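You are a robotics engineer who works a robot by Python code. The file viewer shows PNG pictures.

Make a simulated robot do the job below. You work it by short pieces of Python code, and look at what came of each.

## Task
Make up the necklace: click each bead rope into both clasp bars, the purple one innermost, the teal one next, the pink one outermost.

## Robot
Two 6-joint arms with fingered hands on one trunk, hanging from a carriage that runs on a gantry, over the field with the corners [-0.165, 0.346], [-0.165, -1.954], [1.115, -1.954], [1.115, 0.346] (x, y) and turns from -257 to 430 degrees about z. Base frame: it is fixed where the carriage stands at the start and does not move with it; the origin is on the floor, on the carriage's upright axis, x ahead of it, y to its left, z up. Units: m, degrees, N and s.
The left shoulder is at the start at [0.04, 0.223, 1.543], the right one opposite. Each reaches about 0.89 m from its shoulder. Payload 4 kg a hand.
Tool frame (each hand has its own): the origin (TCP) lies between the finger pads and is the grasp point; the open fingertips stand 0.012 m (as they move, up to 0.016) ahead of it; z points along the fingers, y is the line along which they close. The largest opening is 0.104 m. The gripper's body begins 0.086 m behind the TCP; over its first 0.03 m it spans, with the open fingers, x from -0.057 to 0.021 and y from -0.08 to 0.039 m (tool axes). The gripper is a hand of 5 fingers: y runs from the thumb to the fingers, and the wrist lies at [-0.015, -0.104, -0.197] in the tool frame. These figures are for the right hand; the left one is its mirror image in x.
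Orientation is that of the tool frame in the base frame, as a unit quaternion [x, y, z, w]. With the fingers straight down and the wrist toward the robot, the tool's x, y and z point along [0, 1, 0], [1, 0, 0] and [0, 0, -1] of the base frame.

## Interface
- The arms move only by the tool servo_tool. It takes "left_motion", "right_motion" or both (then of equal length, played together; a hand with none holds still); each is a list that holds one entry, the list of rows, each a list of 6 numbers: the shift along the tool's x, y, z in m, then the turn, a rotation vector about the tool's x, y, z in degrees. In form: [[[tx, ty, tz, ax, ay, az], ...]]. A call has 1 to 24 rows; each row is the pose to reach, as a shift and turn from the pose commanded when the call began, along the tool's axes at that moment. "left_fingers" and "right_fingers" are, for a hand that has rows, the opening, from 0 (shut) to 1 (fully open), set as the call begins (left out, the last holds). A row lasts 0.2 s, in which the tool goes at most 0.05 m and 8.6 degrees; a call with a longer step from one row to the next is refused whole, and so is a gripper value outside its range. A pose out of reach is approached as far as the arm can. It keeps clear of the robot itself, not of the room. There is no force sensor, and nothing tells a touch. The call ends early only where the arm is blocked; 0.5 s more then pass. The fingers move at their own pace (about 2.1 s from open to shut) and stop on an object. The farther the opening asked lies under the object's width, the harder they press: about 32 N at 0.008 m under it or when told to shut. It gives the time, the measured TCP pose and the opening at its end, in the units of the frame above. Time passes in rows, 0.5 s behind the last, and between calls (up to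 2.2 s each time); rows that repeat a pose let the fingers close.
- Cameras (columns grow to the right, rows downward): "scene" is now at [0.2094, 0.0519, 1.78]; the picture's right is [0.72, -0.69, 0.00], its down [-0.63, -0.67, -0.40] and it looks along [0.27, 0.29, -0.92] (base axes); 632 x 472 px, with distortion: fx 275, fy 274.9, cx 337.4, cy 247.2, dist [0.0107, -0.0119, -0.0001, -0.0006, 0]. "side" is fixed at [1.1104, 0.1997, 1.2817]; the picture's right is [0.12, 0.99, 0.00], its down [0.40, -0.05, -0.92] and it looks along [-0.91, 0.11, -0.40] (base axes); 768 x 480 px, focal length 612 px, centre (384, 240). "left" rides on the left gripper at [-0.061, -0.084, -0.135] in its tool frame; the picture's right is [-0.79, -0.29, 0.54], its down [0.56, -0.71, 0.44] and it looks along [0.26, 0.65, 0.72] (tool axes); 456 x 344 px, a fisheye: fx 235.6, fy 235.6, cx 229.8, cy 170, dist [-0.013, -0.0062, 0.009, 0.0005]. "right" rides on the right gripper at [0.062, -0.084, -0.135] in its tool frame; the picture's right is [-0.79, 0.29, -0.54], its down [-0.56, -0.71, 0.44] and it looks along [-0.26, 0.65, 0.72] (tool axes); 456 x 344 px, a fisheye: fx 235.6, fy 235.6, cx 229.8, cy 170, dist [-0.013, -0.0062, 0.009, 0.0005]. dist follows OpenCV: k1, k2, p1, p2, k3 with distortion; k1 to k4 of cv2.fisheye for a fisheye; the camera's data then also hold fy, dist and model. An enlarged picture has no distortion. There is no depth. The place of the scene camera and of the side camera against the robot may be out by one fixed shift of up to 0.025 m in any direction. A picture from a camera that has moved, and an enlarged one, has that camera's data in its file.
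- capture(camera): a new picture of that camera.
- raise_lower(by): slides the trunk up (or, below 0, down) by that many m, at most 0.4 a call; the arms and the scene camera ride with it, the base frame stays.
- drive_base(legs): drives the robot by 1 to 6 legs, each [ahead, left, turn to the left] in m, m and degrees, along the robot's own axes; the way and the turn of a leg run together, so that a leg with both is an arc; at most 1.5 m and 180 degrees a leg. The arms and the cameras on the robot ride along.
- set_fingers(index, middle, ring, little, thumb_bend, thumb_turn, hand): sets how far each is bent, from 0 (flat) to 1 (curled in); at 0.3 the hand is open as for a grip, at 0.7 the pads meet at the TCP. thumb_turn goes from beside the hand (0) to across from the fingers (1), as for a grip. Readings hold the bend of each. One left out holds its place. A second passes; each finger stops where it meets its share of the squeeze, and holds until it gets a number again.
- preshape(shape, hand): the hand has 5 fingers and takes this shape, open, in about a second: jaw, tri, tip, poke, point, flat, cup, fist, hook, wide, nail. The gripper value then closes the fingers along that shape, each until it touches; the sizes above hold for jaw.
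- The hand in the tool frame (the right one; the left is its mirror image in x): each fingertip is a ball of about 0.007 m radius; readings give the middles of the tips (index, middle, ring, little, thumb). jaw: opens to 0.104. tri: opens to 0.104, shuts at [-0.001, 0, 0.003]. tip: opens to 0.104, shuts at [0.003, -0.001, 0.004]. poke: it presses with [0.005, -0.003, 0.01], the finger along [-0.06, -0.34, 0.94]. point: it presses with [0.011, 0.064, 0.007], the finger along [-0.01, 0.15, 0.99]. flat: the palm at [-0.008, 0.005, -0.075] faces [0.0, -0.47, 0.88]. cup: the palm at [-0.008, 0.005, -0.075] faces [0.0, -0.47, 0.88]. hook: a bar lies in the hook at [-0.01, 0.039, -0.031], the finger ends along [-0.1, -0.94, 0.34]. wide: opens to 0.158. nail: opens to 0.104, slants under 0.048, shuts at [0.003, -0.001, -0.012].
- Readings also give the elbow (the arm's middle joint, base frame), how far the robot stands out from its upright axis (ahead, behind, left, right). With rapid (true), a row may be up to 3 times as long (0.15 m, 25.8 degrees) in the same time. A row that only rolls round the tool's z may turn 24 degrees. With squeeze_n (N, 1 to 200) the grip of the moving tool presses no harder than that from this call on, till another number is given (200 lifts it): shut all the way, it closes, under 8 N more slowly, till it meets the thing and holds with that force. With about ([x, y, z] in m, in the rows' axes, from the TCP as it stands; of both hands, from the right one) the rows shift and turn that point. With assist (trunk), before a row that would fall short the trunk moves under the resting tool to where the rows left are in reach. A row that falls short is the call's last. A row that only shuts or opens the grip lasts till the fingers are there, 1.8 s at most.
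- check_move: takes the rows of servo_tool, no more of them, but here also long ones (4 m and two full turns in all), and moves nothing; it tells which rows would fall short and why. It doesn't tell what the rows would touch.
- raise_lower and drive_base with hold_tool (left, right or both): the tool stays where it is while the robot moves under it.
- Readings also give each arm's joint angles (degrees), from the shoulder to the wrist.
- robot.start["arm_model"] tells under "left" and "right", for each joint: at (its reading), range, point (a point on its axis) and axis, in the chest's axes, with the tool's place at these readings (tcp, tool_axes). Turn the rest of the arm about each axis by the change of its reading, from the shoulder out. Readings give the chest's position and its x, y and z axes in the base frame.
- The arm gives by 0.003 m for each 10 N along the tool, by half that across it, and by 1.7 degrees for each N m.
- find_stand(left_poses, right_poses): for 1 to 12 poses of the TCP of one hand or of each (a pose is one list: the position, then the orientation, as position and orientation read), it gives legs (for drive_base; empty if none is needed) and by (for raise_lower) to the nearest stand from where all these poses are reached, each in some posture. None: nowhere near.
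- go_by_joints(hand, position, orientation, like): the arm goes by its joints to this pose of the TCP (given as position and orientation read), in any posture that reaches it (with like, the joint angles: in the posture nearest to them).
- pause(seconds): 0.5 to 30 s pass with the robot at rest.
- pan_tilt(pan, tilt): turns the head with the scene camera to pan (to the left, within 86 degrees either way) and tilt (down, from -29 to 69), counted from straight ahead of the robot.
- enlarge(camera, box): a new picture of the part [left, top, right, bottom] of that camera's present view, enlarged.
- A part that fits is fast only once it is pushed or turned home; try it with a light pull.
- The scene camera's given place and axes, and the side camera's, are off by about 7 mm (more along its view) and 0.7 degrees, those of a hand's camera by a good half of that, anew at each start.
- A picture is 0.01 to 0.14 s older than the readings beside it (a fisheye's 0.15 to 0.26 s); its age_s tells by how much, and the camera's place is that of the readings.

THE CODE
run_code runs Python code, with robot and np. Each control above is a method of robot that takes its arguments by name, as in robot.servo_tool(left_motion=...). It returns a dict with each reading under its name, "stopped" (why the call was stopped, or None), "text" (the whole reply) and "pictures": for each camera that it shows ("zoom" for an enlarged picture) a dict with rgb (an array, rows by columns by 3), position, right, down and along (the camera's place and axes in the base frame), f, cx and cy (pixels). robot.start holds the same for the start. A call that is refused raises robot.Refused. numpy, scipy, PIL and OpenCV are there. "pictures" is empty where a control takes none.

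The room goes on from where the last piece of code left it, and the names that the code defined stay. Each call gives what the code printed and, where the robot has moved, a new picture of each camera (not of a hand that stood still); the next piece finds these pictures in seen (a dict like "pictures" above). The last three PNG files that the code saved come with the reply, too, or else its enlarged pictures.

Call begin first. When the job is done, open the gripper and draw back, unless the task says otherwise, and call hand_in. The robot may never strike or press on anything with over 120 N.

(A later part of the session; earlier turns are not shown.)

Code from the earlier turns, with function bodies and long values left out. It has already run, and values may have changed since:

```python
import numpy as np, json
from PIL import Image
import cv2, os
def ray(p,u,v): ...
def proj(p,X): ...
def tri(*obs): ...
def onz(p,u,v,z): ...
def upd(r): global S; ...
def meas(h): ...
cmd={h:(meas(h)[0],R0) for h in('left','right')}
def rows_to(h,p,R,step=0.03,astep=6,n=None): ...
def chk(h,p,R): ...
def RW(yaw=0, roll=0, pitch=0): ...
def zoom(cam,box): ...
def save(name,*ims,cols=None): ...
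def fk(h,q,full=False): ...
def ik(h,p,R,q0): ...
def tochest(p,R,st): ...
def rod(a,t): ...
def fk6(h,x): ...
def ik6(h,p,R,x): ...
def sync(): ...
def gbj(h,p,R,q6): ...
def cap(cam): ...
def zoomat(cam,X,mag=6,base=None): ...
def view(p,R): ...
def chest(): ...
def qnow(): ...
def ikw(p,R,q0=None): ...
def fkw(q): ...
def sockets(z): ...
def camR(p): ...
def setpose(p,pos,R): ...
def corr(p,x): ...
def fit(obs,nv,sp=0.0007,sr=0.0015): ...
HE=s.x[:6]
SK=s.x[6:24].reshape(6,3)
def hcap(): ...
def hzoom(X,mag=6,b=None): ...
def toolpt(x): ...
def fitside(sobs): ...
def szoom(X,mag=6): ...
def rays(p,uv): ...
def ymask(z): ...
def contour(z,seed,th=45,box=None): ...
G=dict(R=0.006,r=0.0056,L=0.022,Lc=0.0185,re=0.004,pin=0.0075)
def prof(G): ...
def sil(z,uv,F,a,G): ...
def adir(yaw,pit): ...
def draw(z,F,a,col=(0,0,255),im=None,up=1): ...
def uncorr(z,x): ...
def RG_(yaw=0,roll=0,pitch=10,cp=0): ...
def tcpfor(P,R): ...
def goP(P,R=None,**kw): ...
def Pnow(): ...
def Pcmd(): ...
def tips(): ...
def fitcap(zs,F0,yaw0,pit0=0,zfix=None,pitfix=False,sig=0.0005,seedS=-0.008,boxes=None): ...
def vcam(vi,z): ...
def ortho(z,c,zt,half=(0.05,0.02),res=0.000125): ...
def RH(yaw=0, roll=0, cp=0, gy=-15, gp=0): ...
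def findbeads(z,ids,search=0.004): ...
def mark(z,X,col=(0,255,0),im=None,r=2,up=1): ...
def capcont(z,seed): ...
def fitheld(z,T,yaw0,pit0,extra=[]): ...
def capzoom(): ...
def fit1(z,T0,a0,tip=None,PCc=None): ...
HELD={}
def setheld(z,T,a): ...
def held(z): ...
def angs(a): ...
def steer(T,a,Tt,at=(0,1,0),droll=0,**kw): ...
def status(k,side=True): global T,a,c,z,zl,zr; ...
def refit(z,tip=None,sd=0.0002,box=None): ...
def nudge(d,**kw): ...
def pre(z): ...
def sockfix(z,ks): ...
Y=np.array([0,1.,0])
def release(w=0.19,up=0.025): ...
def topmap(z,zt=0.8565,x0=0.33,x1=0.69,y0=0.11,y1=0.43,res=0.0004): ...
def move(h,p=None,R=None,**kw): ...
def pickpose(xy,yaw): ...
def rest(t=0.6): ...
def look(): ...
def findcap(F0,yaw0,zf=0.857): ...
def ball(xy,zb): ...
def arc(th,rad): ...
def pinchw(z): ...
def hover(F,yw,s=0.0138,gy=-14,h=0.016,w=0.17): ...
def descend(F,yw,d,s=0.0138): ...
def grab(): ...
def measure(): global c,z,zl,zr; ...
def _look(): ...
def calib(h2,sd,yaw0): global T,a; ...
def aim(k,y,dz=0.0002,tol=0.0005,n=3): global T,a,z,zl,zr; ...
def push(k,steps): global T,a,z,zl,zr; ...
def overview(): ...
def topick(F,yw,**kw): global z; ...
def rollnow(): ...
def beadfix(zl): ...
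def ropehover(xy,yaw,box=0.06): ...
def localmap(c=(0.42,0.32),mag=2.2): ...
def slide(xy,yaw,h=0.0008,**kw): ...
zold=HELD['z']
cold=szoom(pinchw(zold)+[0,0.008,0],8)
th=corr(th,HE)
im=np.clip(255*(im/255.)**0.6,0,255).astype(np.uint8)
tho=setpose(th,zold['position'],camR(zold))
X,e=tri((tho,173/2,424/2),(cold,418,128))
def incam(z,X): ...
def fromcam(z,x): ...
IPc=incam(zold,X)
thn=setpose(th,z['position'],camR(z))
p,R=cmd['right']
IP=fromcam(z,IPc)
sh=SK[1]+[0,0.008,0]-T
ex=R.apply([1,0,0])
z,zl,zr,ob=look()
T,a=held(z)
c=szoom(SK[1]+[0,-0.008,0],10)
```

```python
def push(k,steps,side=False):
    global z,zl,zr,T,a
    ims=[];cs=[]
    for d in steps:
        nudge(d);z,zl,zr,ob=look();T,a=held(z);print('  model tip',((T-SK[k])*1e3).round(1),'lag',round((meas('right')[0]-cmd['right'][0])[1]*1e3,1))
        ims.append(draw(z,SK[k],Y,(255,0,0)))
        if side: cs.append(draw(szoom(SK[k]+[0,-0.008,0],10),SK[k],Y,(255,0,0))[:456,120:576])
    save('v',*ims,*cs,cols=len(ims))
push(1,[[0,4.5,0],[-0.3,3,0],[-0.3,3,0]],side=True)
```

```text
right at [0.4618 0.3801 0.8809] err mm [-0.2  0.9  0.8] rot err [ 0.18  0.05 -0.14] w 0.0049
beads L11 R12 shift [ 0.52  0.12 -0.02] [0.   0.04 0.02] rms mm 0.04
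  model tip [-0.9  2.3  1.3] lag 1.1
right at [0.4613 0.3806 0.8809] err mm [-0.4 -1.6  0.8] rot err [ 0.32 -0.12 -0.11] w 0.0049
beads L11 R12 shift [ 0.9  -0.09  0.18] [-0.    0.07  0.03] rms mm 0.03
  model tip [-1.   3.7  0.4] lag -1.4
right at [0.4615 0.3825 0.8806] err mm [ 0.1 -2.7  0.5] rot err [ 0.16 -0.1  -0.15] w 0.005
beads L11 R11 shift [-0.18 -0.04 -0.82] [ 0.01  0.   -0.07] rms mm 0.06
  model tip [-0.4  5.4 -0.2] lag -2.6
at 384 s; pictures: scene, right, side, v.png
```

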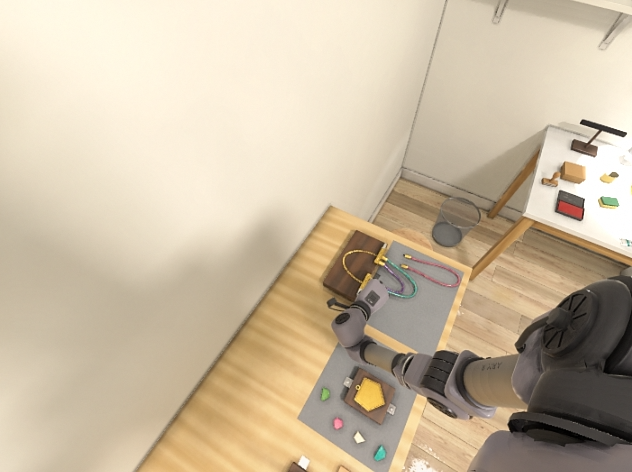

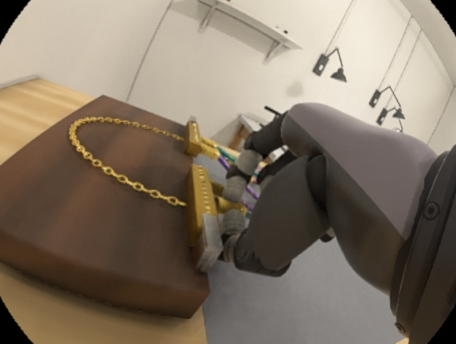

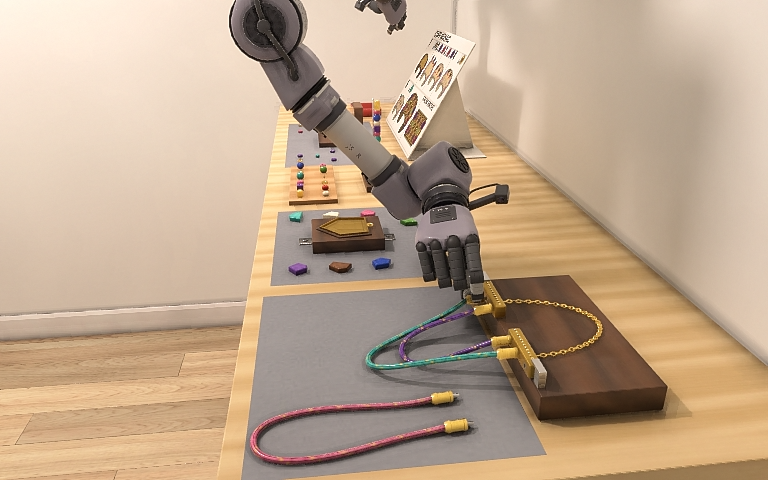

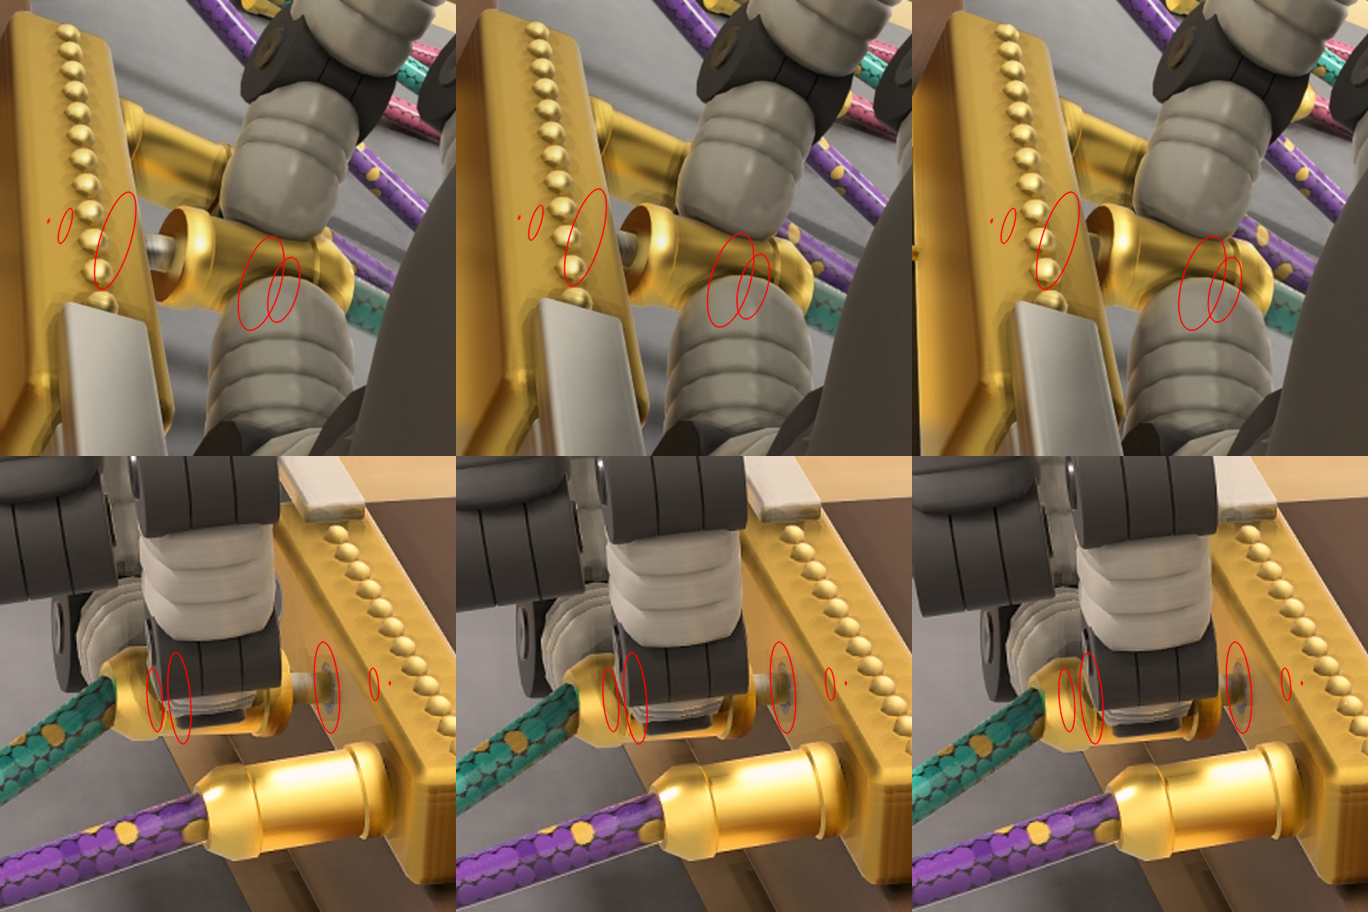

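```python
push(1,[[0,3,0],[0,2.5,0],[0,2,0]],side=True)
```

```text
right at [0.4604 0.3839 0.8805] err mm [-1.  -4.3  0.4] rot err [ 0.32 -0.12 -0.11] w 0.0046
beads L12 R12 shift [0.54 0.78 0.11] [0.01 0.05 0.07] rms mm 0.05
  model tip [-1.3  8.9  0.1] lag -4.2
right at [0.4617 0.3875 0.8811] err mm [ 0.3 -3.2  1. ] rot err [ 0.16 -0.1  -0.15] w 0.0045
beads L12 R12 shift [ 0.49  1.33 -0.43] [0.03 0.05 0.06] rms mm 0.05
  model tip [-1.5 10.3  0.4] lag -3.2
right at [0.4606 0.3886 0.8802] err mm [-0.8 -4.1  0.1] rot err [-0.01 -0.24 -0.21] w 0.0046
beads L12 R12 shift [ 0.29 -0.42  0.72] [-0.01  0.05  0.03] rms mm 0.05
  model tip [-1.5 10.8 -0.3] lag -4.0
at 388 s; pictures: scene, right, side, v.png
```

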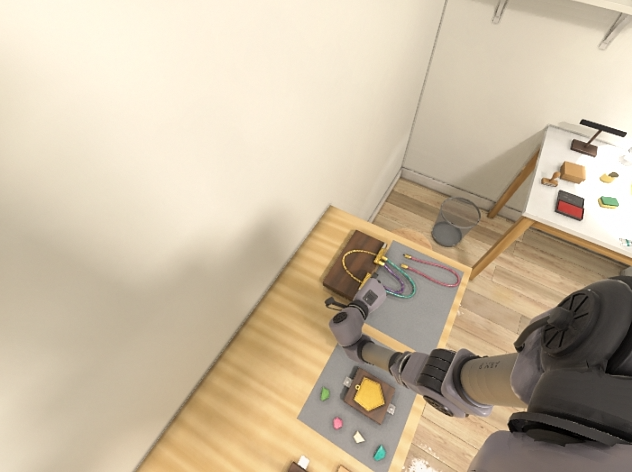

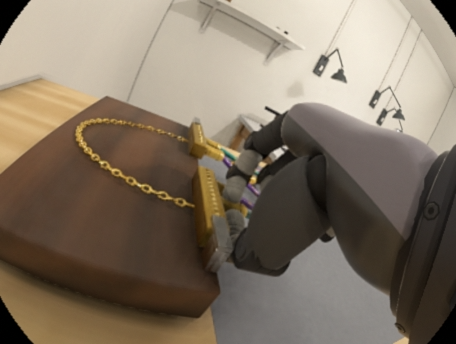

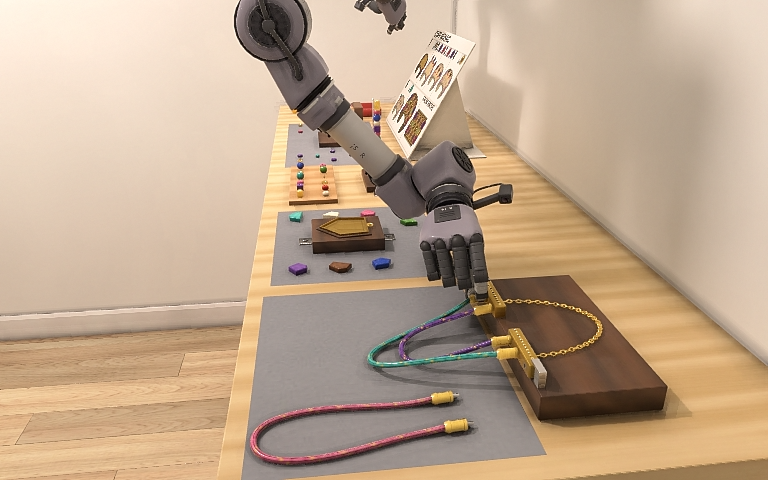

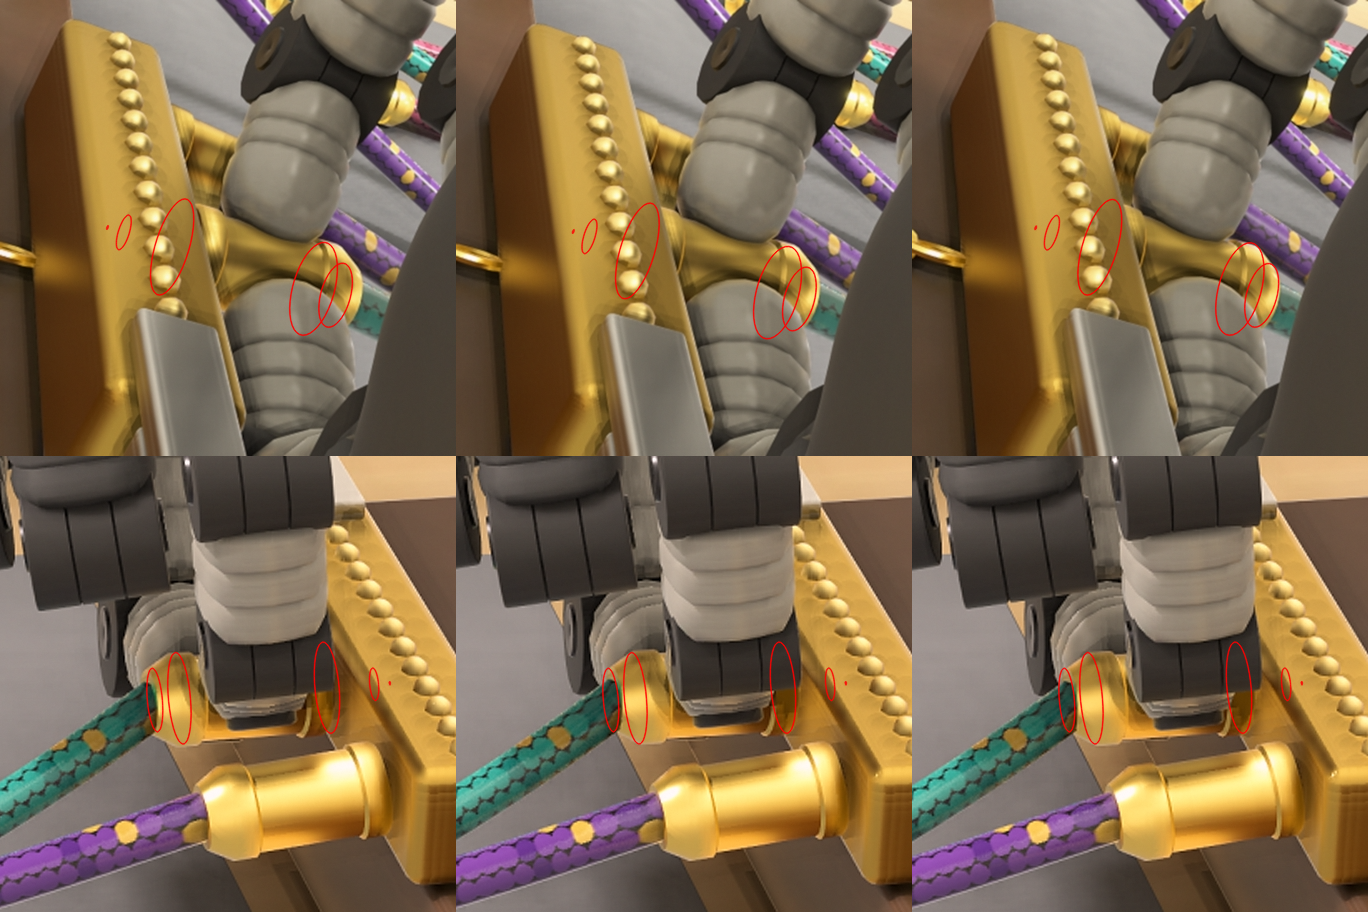

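```python
push(1,[[0.5,-7,0],[0,-4.5,0]],side=True)
Image.open('v.png').save('u.png')
nudge([0,2,0])
move('right',fingers=0.17,hold=3)
nudge([0,-4,0])
p,R=cmd['right'];move('right',p+R.apply([0,0,-0.025])+[0,-0.012,0.005],step=0.005)
move('right',cmd['right'][0]+[0,-0.02,0.03],step=0.01)
m,b=overview();save('v',m)
c=szoom(SK[2]+[0.03,-0.03,0],4);save('w',c)
```

```text
right at [0.4608 0.3866 0.8796] err mm [-1.1  0.9 -0.5] rot err [0.38 0.09 0.08] w 0.0039
beads L12 R12 shift [0.54 0.38 0.4 ] [0.   0.05 0.06] rms mm 0.05
  model tip [-1.6  9.4  0.7] lag 0.9
right at [0.4605 0.3851 0.881 ] err mm [-1.4  3.9  0.9] rot err [ 0.36 -0.06  0.07] w 0.0042
beads L12 R12 shift [ 0.56 -0.29  0.01] [-0.    0.1   0.04] rms mm 0.05
  model tip [-2.   8.3  1.1] lag 3.9
right at [0.4608 0.3852 0.881 ] err mm [-1.1  2.   0.9] rot err [ 0.25 -0.03 -0.13] w 0.0042
right at [0.4617 0.384  0.8806] err mm [-0.2  0.8  0.5] rot err [ 0.18  0.05 -0.14] w 0.0177
right at [0.4612 0.3805 0.8805] err mm [-0.7  1.3  0.4] rot err [ 0.18  0.05 -0.14] w 0.0176
right at [0.4489 0.3635 0.9082] err mm [ 0.  -1.8  1.8] rot err [ 0.18  0.05 -0.14] w 0.0176
right at [0.4478 0.3445 0.9371] err mm [-1.1 -0.8  0.7] rot err [ 0.18  0.05 -0.14] w 0.0176
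at 401 s; pictures: scene, right, side, u.png, v.png, w.png
```

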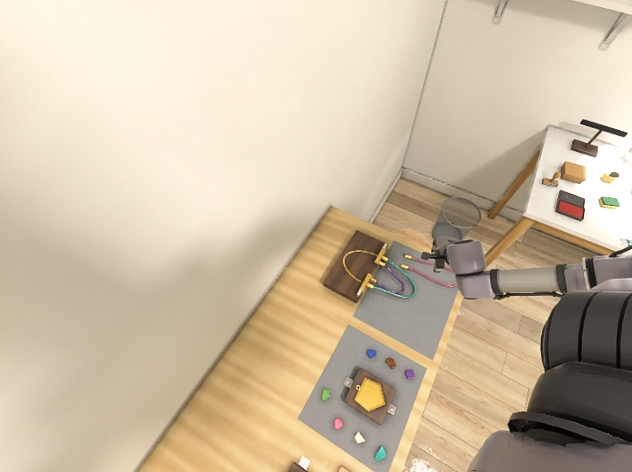

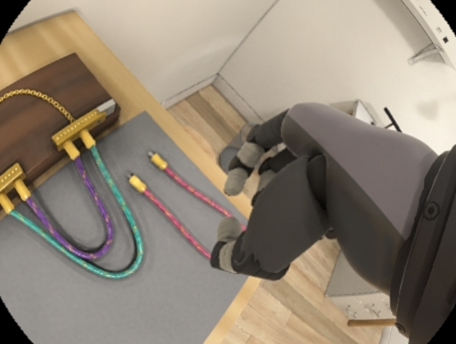

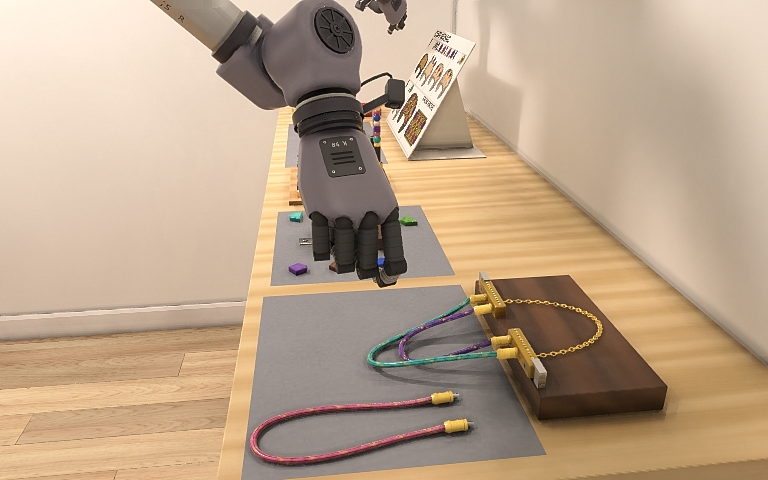

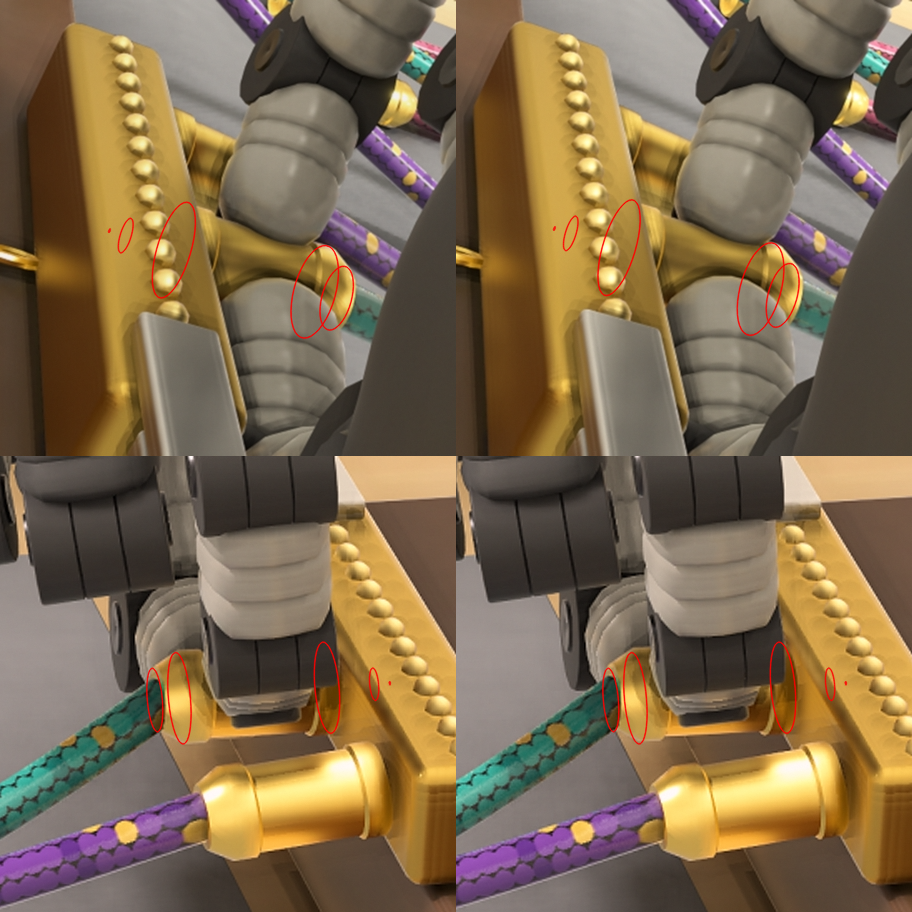

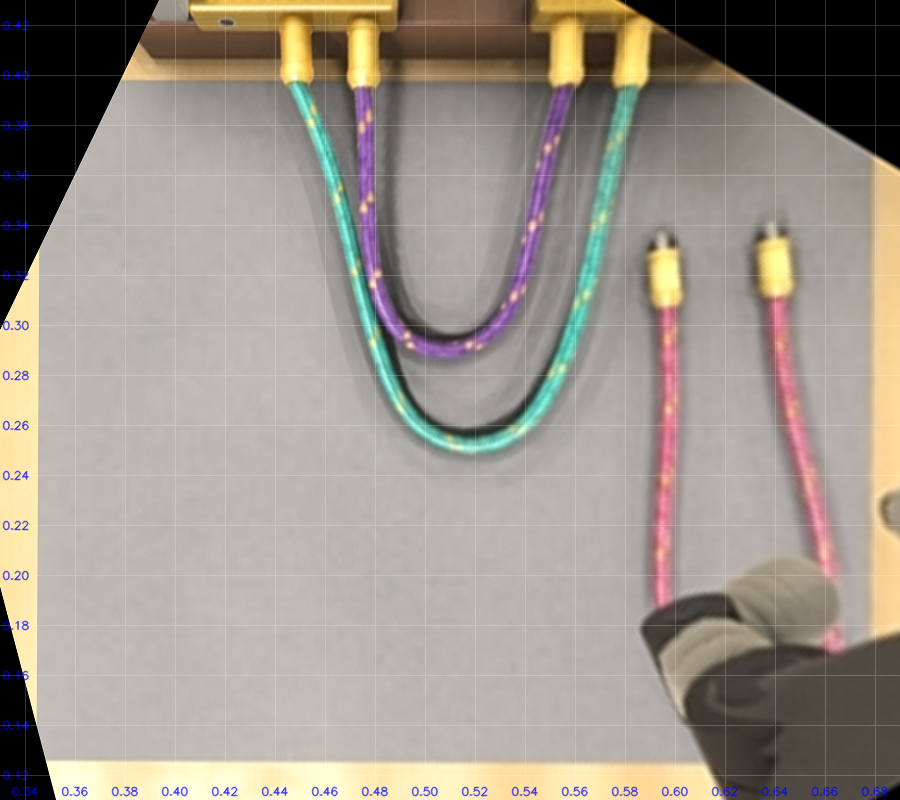

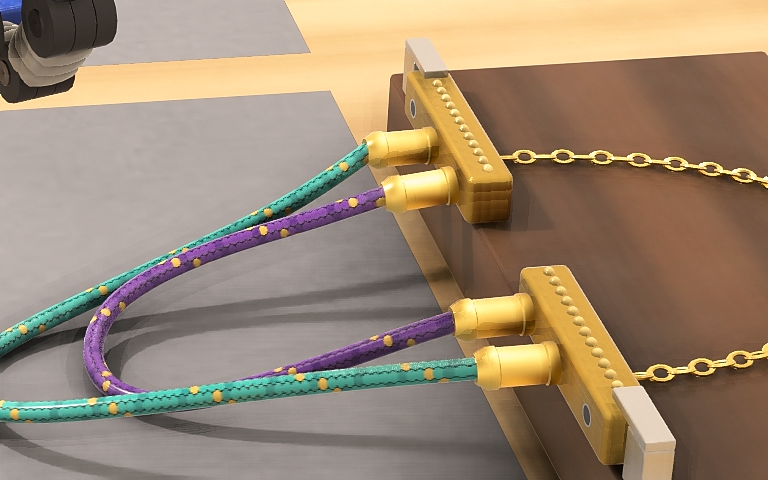

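```python
move('right',[0.605,0.275,0.92],RW(yaw=-5),step=0.02,fingers=0.16);rest()
F,yw,z=findcap([0.597,0.330,0.857],3)
a=adir(np.radians(yw),0);P=F-0.0138*a
p,R=pickpose(P,yw-13)
move('right',p+[0.010,0,0.045],R,step=0.012,astep=5)
move('right',p+[0.010,0,0.015],R,step=0.006)
move('right',p+[0,0,0.015],R,step=0.003);rest()
F,yw,z=findcap(F,yw);a=adir(np.radians(yw),0);d=F-0.0138*a-pinchw(z);print(d*1e3)
save('v',draw(z,F,a),hzoom(P+[-0.015,0,0.01],2.5))
```

```text
right at [0.6068 0.2764 0.921 ] err mm [1.8 1.4 1. ] rot err [ 0.4  -0.1  -0.11] w 0.0174
cap [0.5959 0.3294 0.857 ] 5.2 inl 0.96
right at [0.6092 0.3115 0.8909] err mm [0.6 0.1 0.4] rot err [ 0.24 -0.1   0.09] w 0.0174
right at [0.6087 0.3116 0.8623] err mm [0.1 0.2 1.8] rot err [ 0.15 -0.17  0.09] w 0.0174
right at [0.5981 0.3128 0.8623] err mm [-0.5  1.4  1.8] rot err [ 0.31 -0.18  0.09] w 0.0173
cap [0.5942 0.3292 0.857 ] 5.3 inl 0.71
[  0.2348  -2.7291 -16.2403]
at 408 s; pictures: scene, right, side, v.png
```

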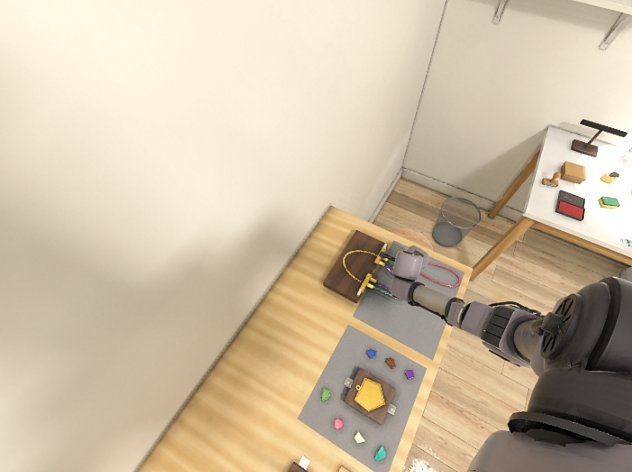

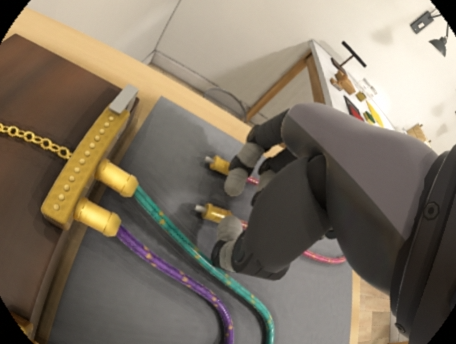

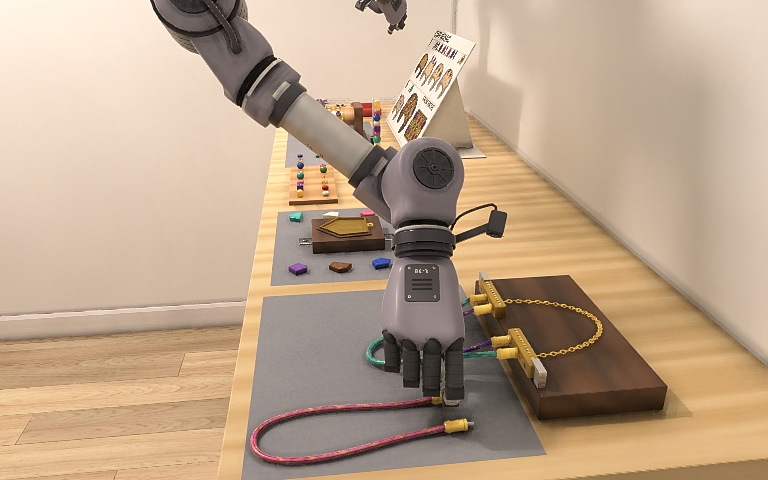

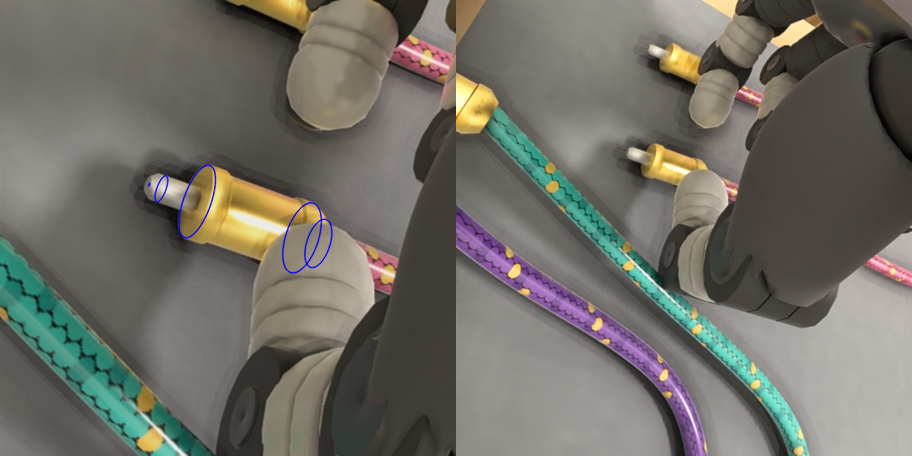

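```python
import inspect
F,yw,z1,d=descend(F,yw,d)
c=szoom(F,5)
save('v',mark(z1,pinchw(z1),im=draw(z1,F,adir(np.radians(yw),0))),c)
```

```text
right at [0.5987 0.3087 0.8455] err mm [-0.2  0.   0. ] rot err [ 0.32 -0.02 -0.07] w 0.0168
at the mat: cap yaw 5.2 off [-0.2  0.4  0.3] 0.75
at 410 s; pictures: scene, right, side, v.png
```

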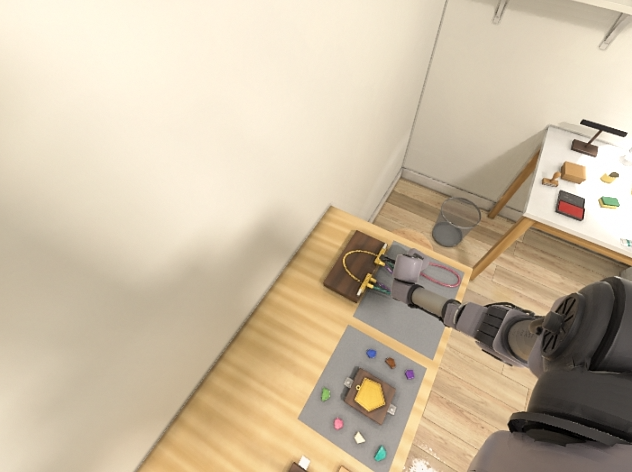

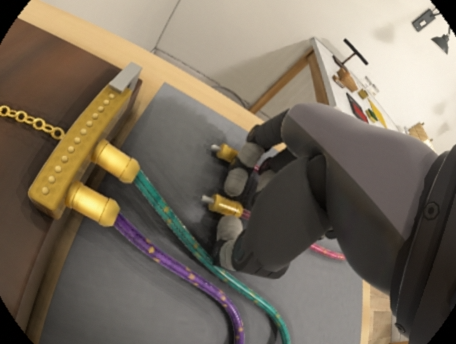

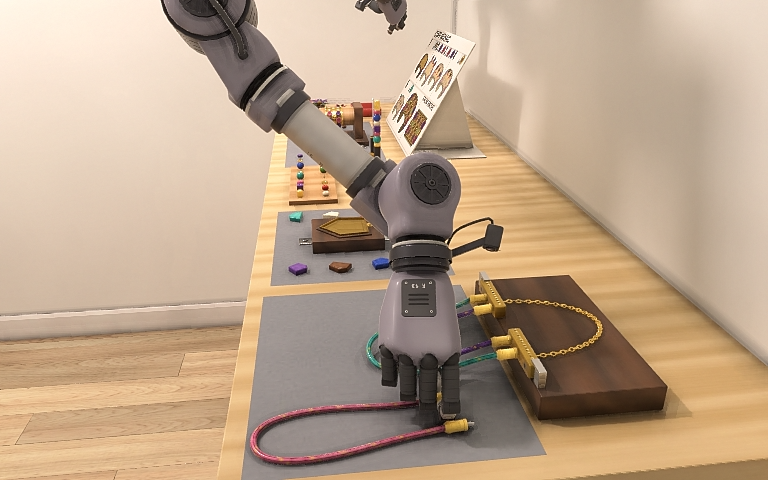

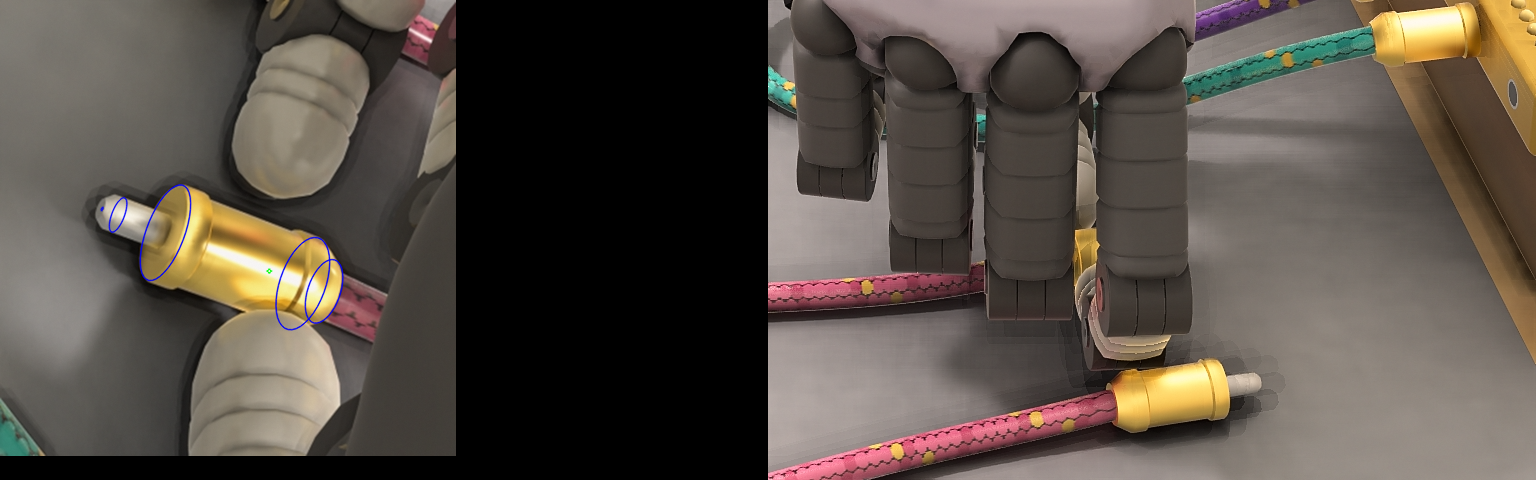

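```python
grab();rest()
z=pre(capzoom());c=szoom(F,4)
save('v',z,c)
```

```text
right at [0.5986 0.3084 0.8454] err mm [-0.3 -0.3 -0.1] rot err [ 0.32 -0.02  0.09] w 0.0061
[0.0068, 0.0083, -0.0122] [0.0006, -0.0123, -0.0124]
right at [0.5991 0.3087 0.8548] err mm [0.2 0.  1.3] rot err [ 0.31 -0.18  0.09] w 0.006
at 414 s; pictures: scene, right, side, v.png
```

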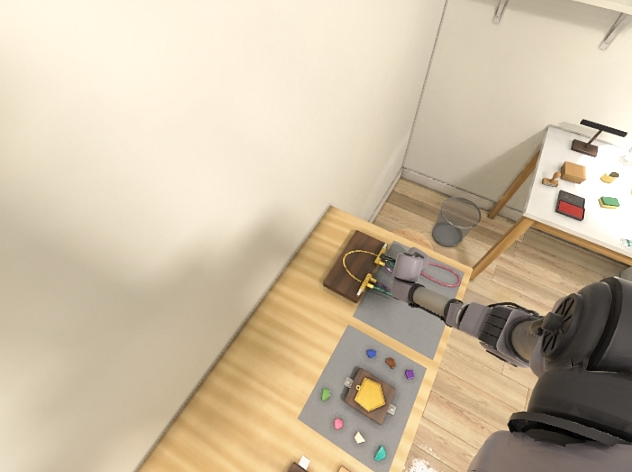

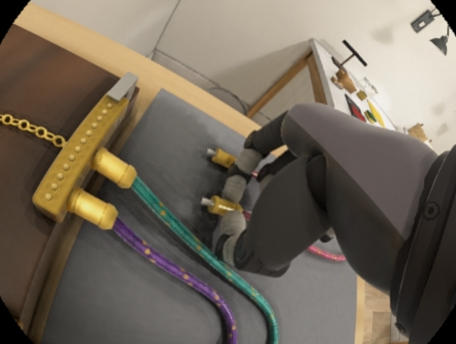

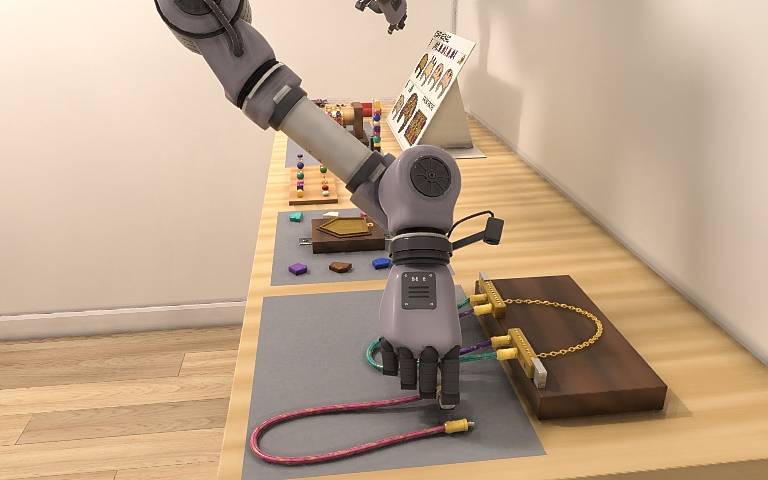

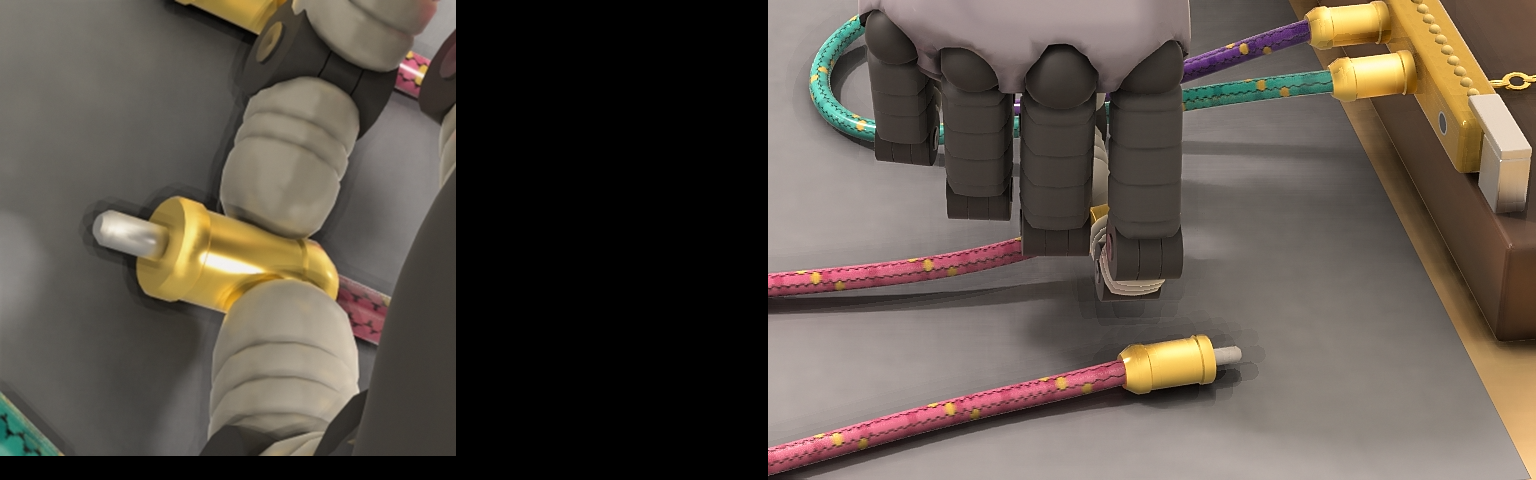

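```python
goP([0.59,0.305,0.90],step=0.008,squeeze_n=8,fingers=0)
goP([0.55,0.29,0.925],RH(0,0),step=0.008,astep=3);rest()
c=szoom([0.56,0.27,0.87],2.2);save('v',c,pre(hcap()))
```

```text
right at [0.5908 0.3011 0.8877] err mm [-0.6  0.3 -0.8] rot err [ 0.31 -0.18  0.09] w 0.005
right at [0.5505 0.2872 0.9133] err mm [-0.4  1.6 -0.2] rot err [ 0.48 -0.06  0.21] w 0.005
at 418 s; pictures: scene, right, side, v.png
```

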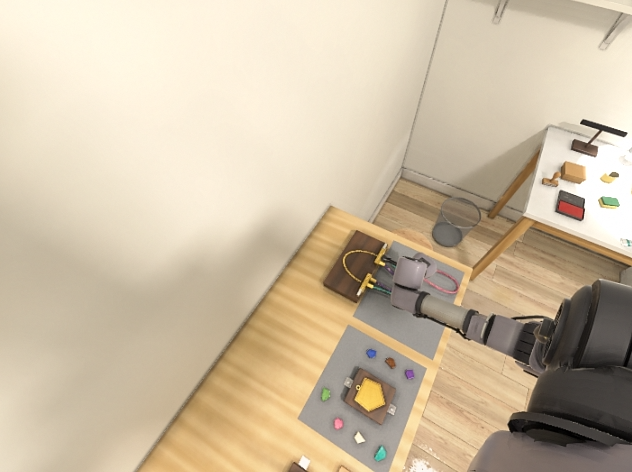

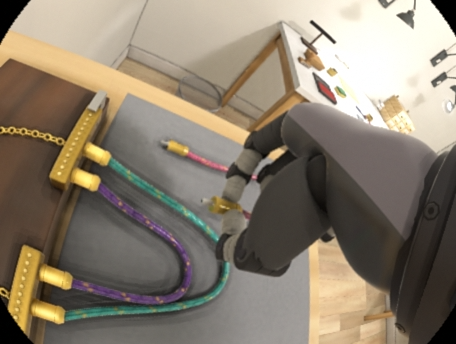

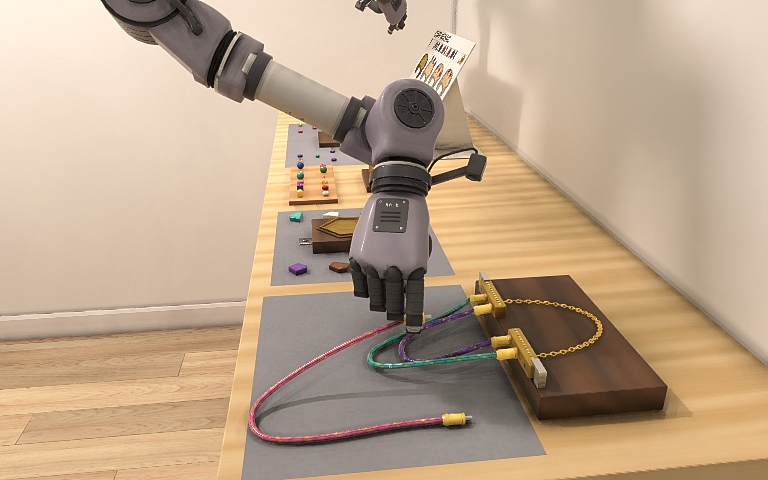

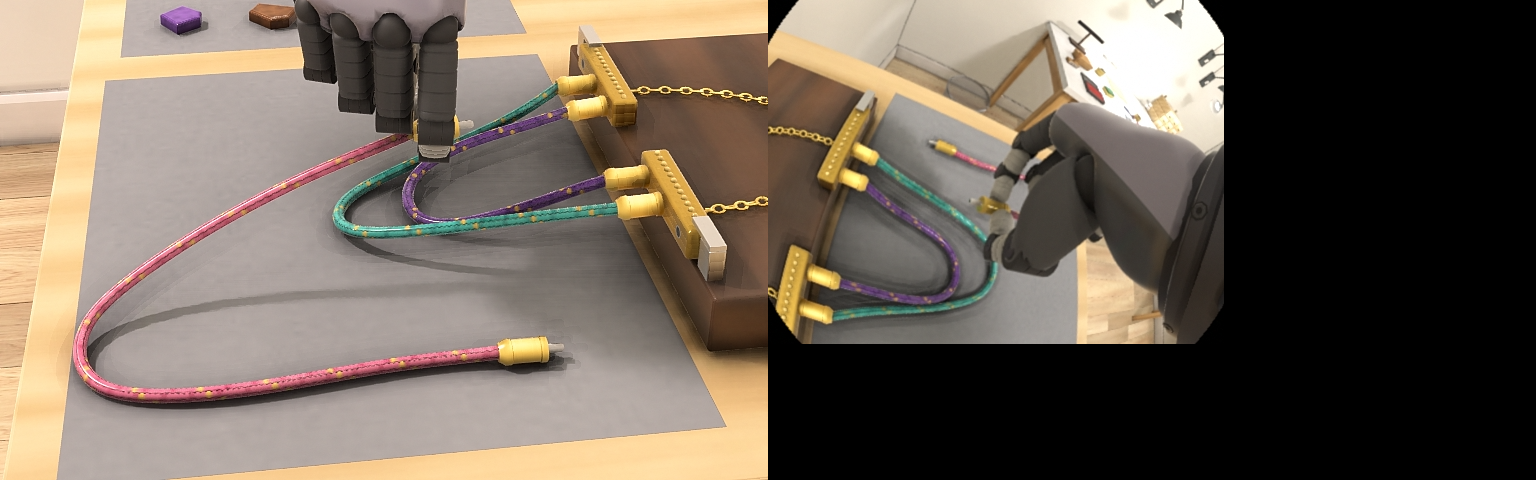

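```python
goP([0.485,0.29,0.925],RH(-8,3),step=0.008,astep=3);rest()
c=szoom([0.54,0.27,0.87],2.2);save('v',c,pre(hcap()))
```

```text
right at [0.4854 0.2863 0.9118] err mm [-0.5  0.8 -1.8] rot err [ 0.12 -0.11 -0.09] w 0.005
at 424 s; pictures: scene, right, side, v.png
```

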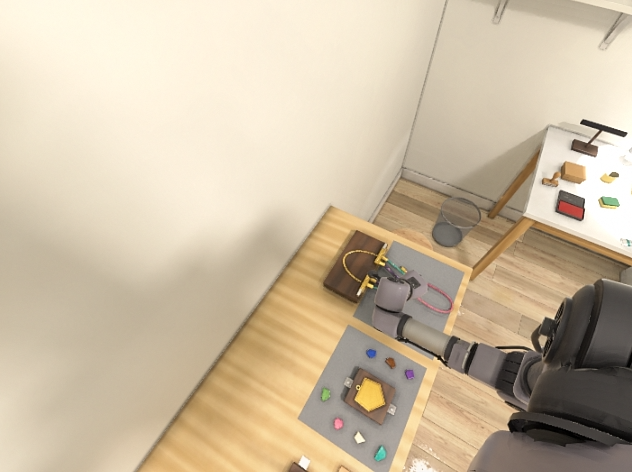

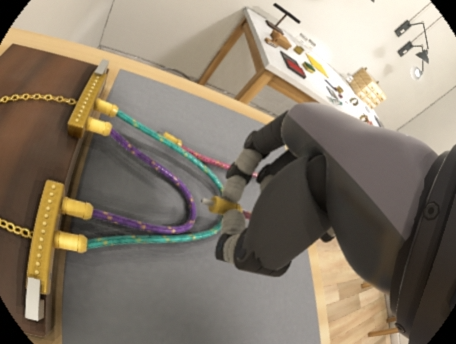

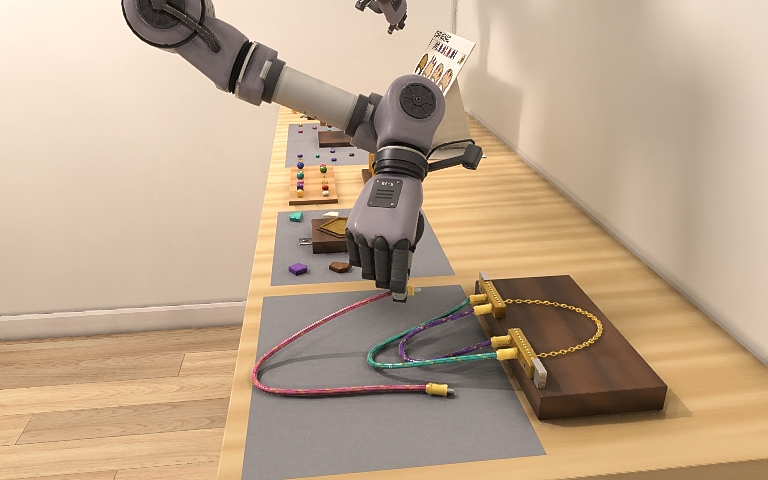

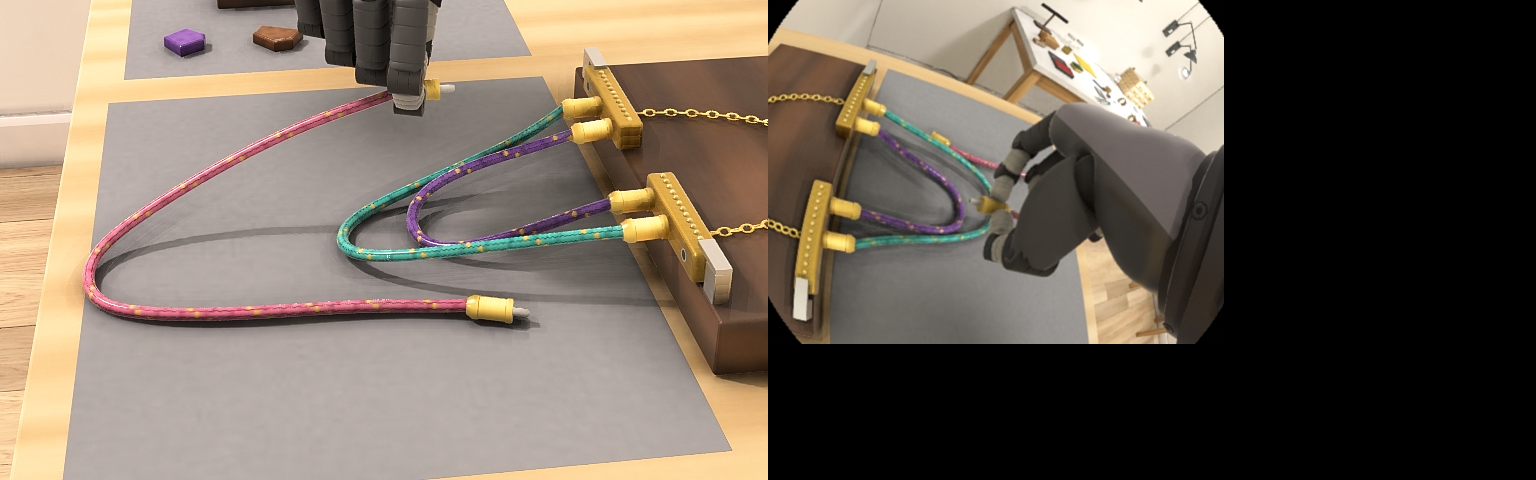

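```python
goP([0.455,0.295,0.912],RH(-8,0),step=0.005,astep=3);rest()
c1=szoom([0.54,0.27,0.87],2.2);h1=pre(hcap())
goP([0.43,0.305,0.90],RH(-8,0),step=0.005,astep=3);rest()
c=szoom([0.54,0.27,0.87],2.2);save('v',c1,h1,c,pre(hcap()),cols=2)
```

```text
right at [0.4546 0.2915 0.9019] err mm [-0.7  1.   1.4] rot err [ 0.03 -0.25 -0.26] w 0.005
right at [0.4307 0.2999 0.8894] err mm [ 0.4 -0.6  0.9] rot err [ 0.06 -0.1  -0.26] w 0.005
at 432 s; pictures: scene, right, side, v.png
```

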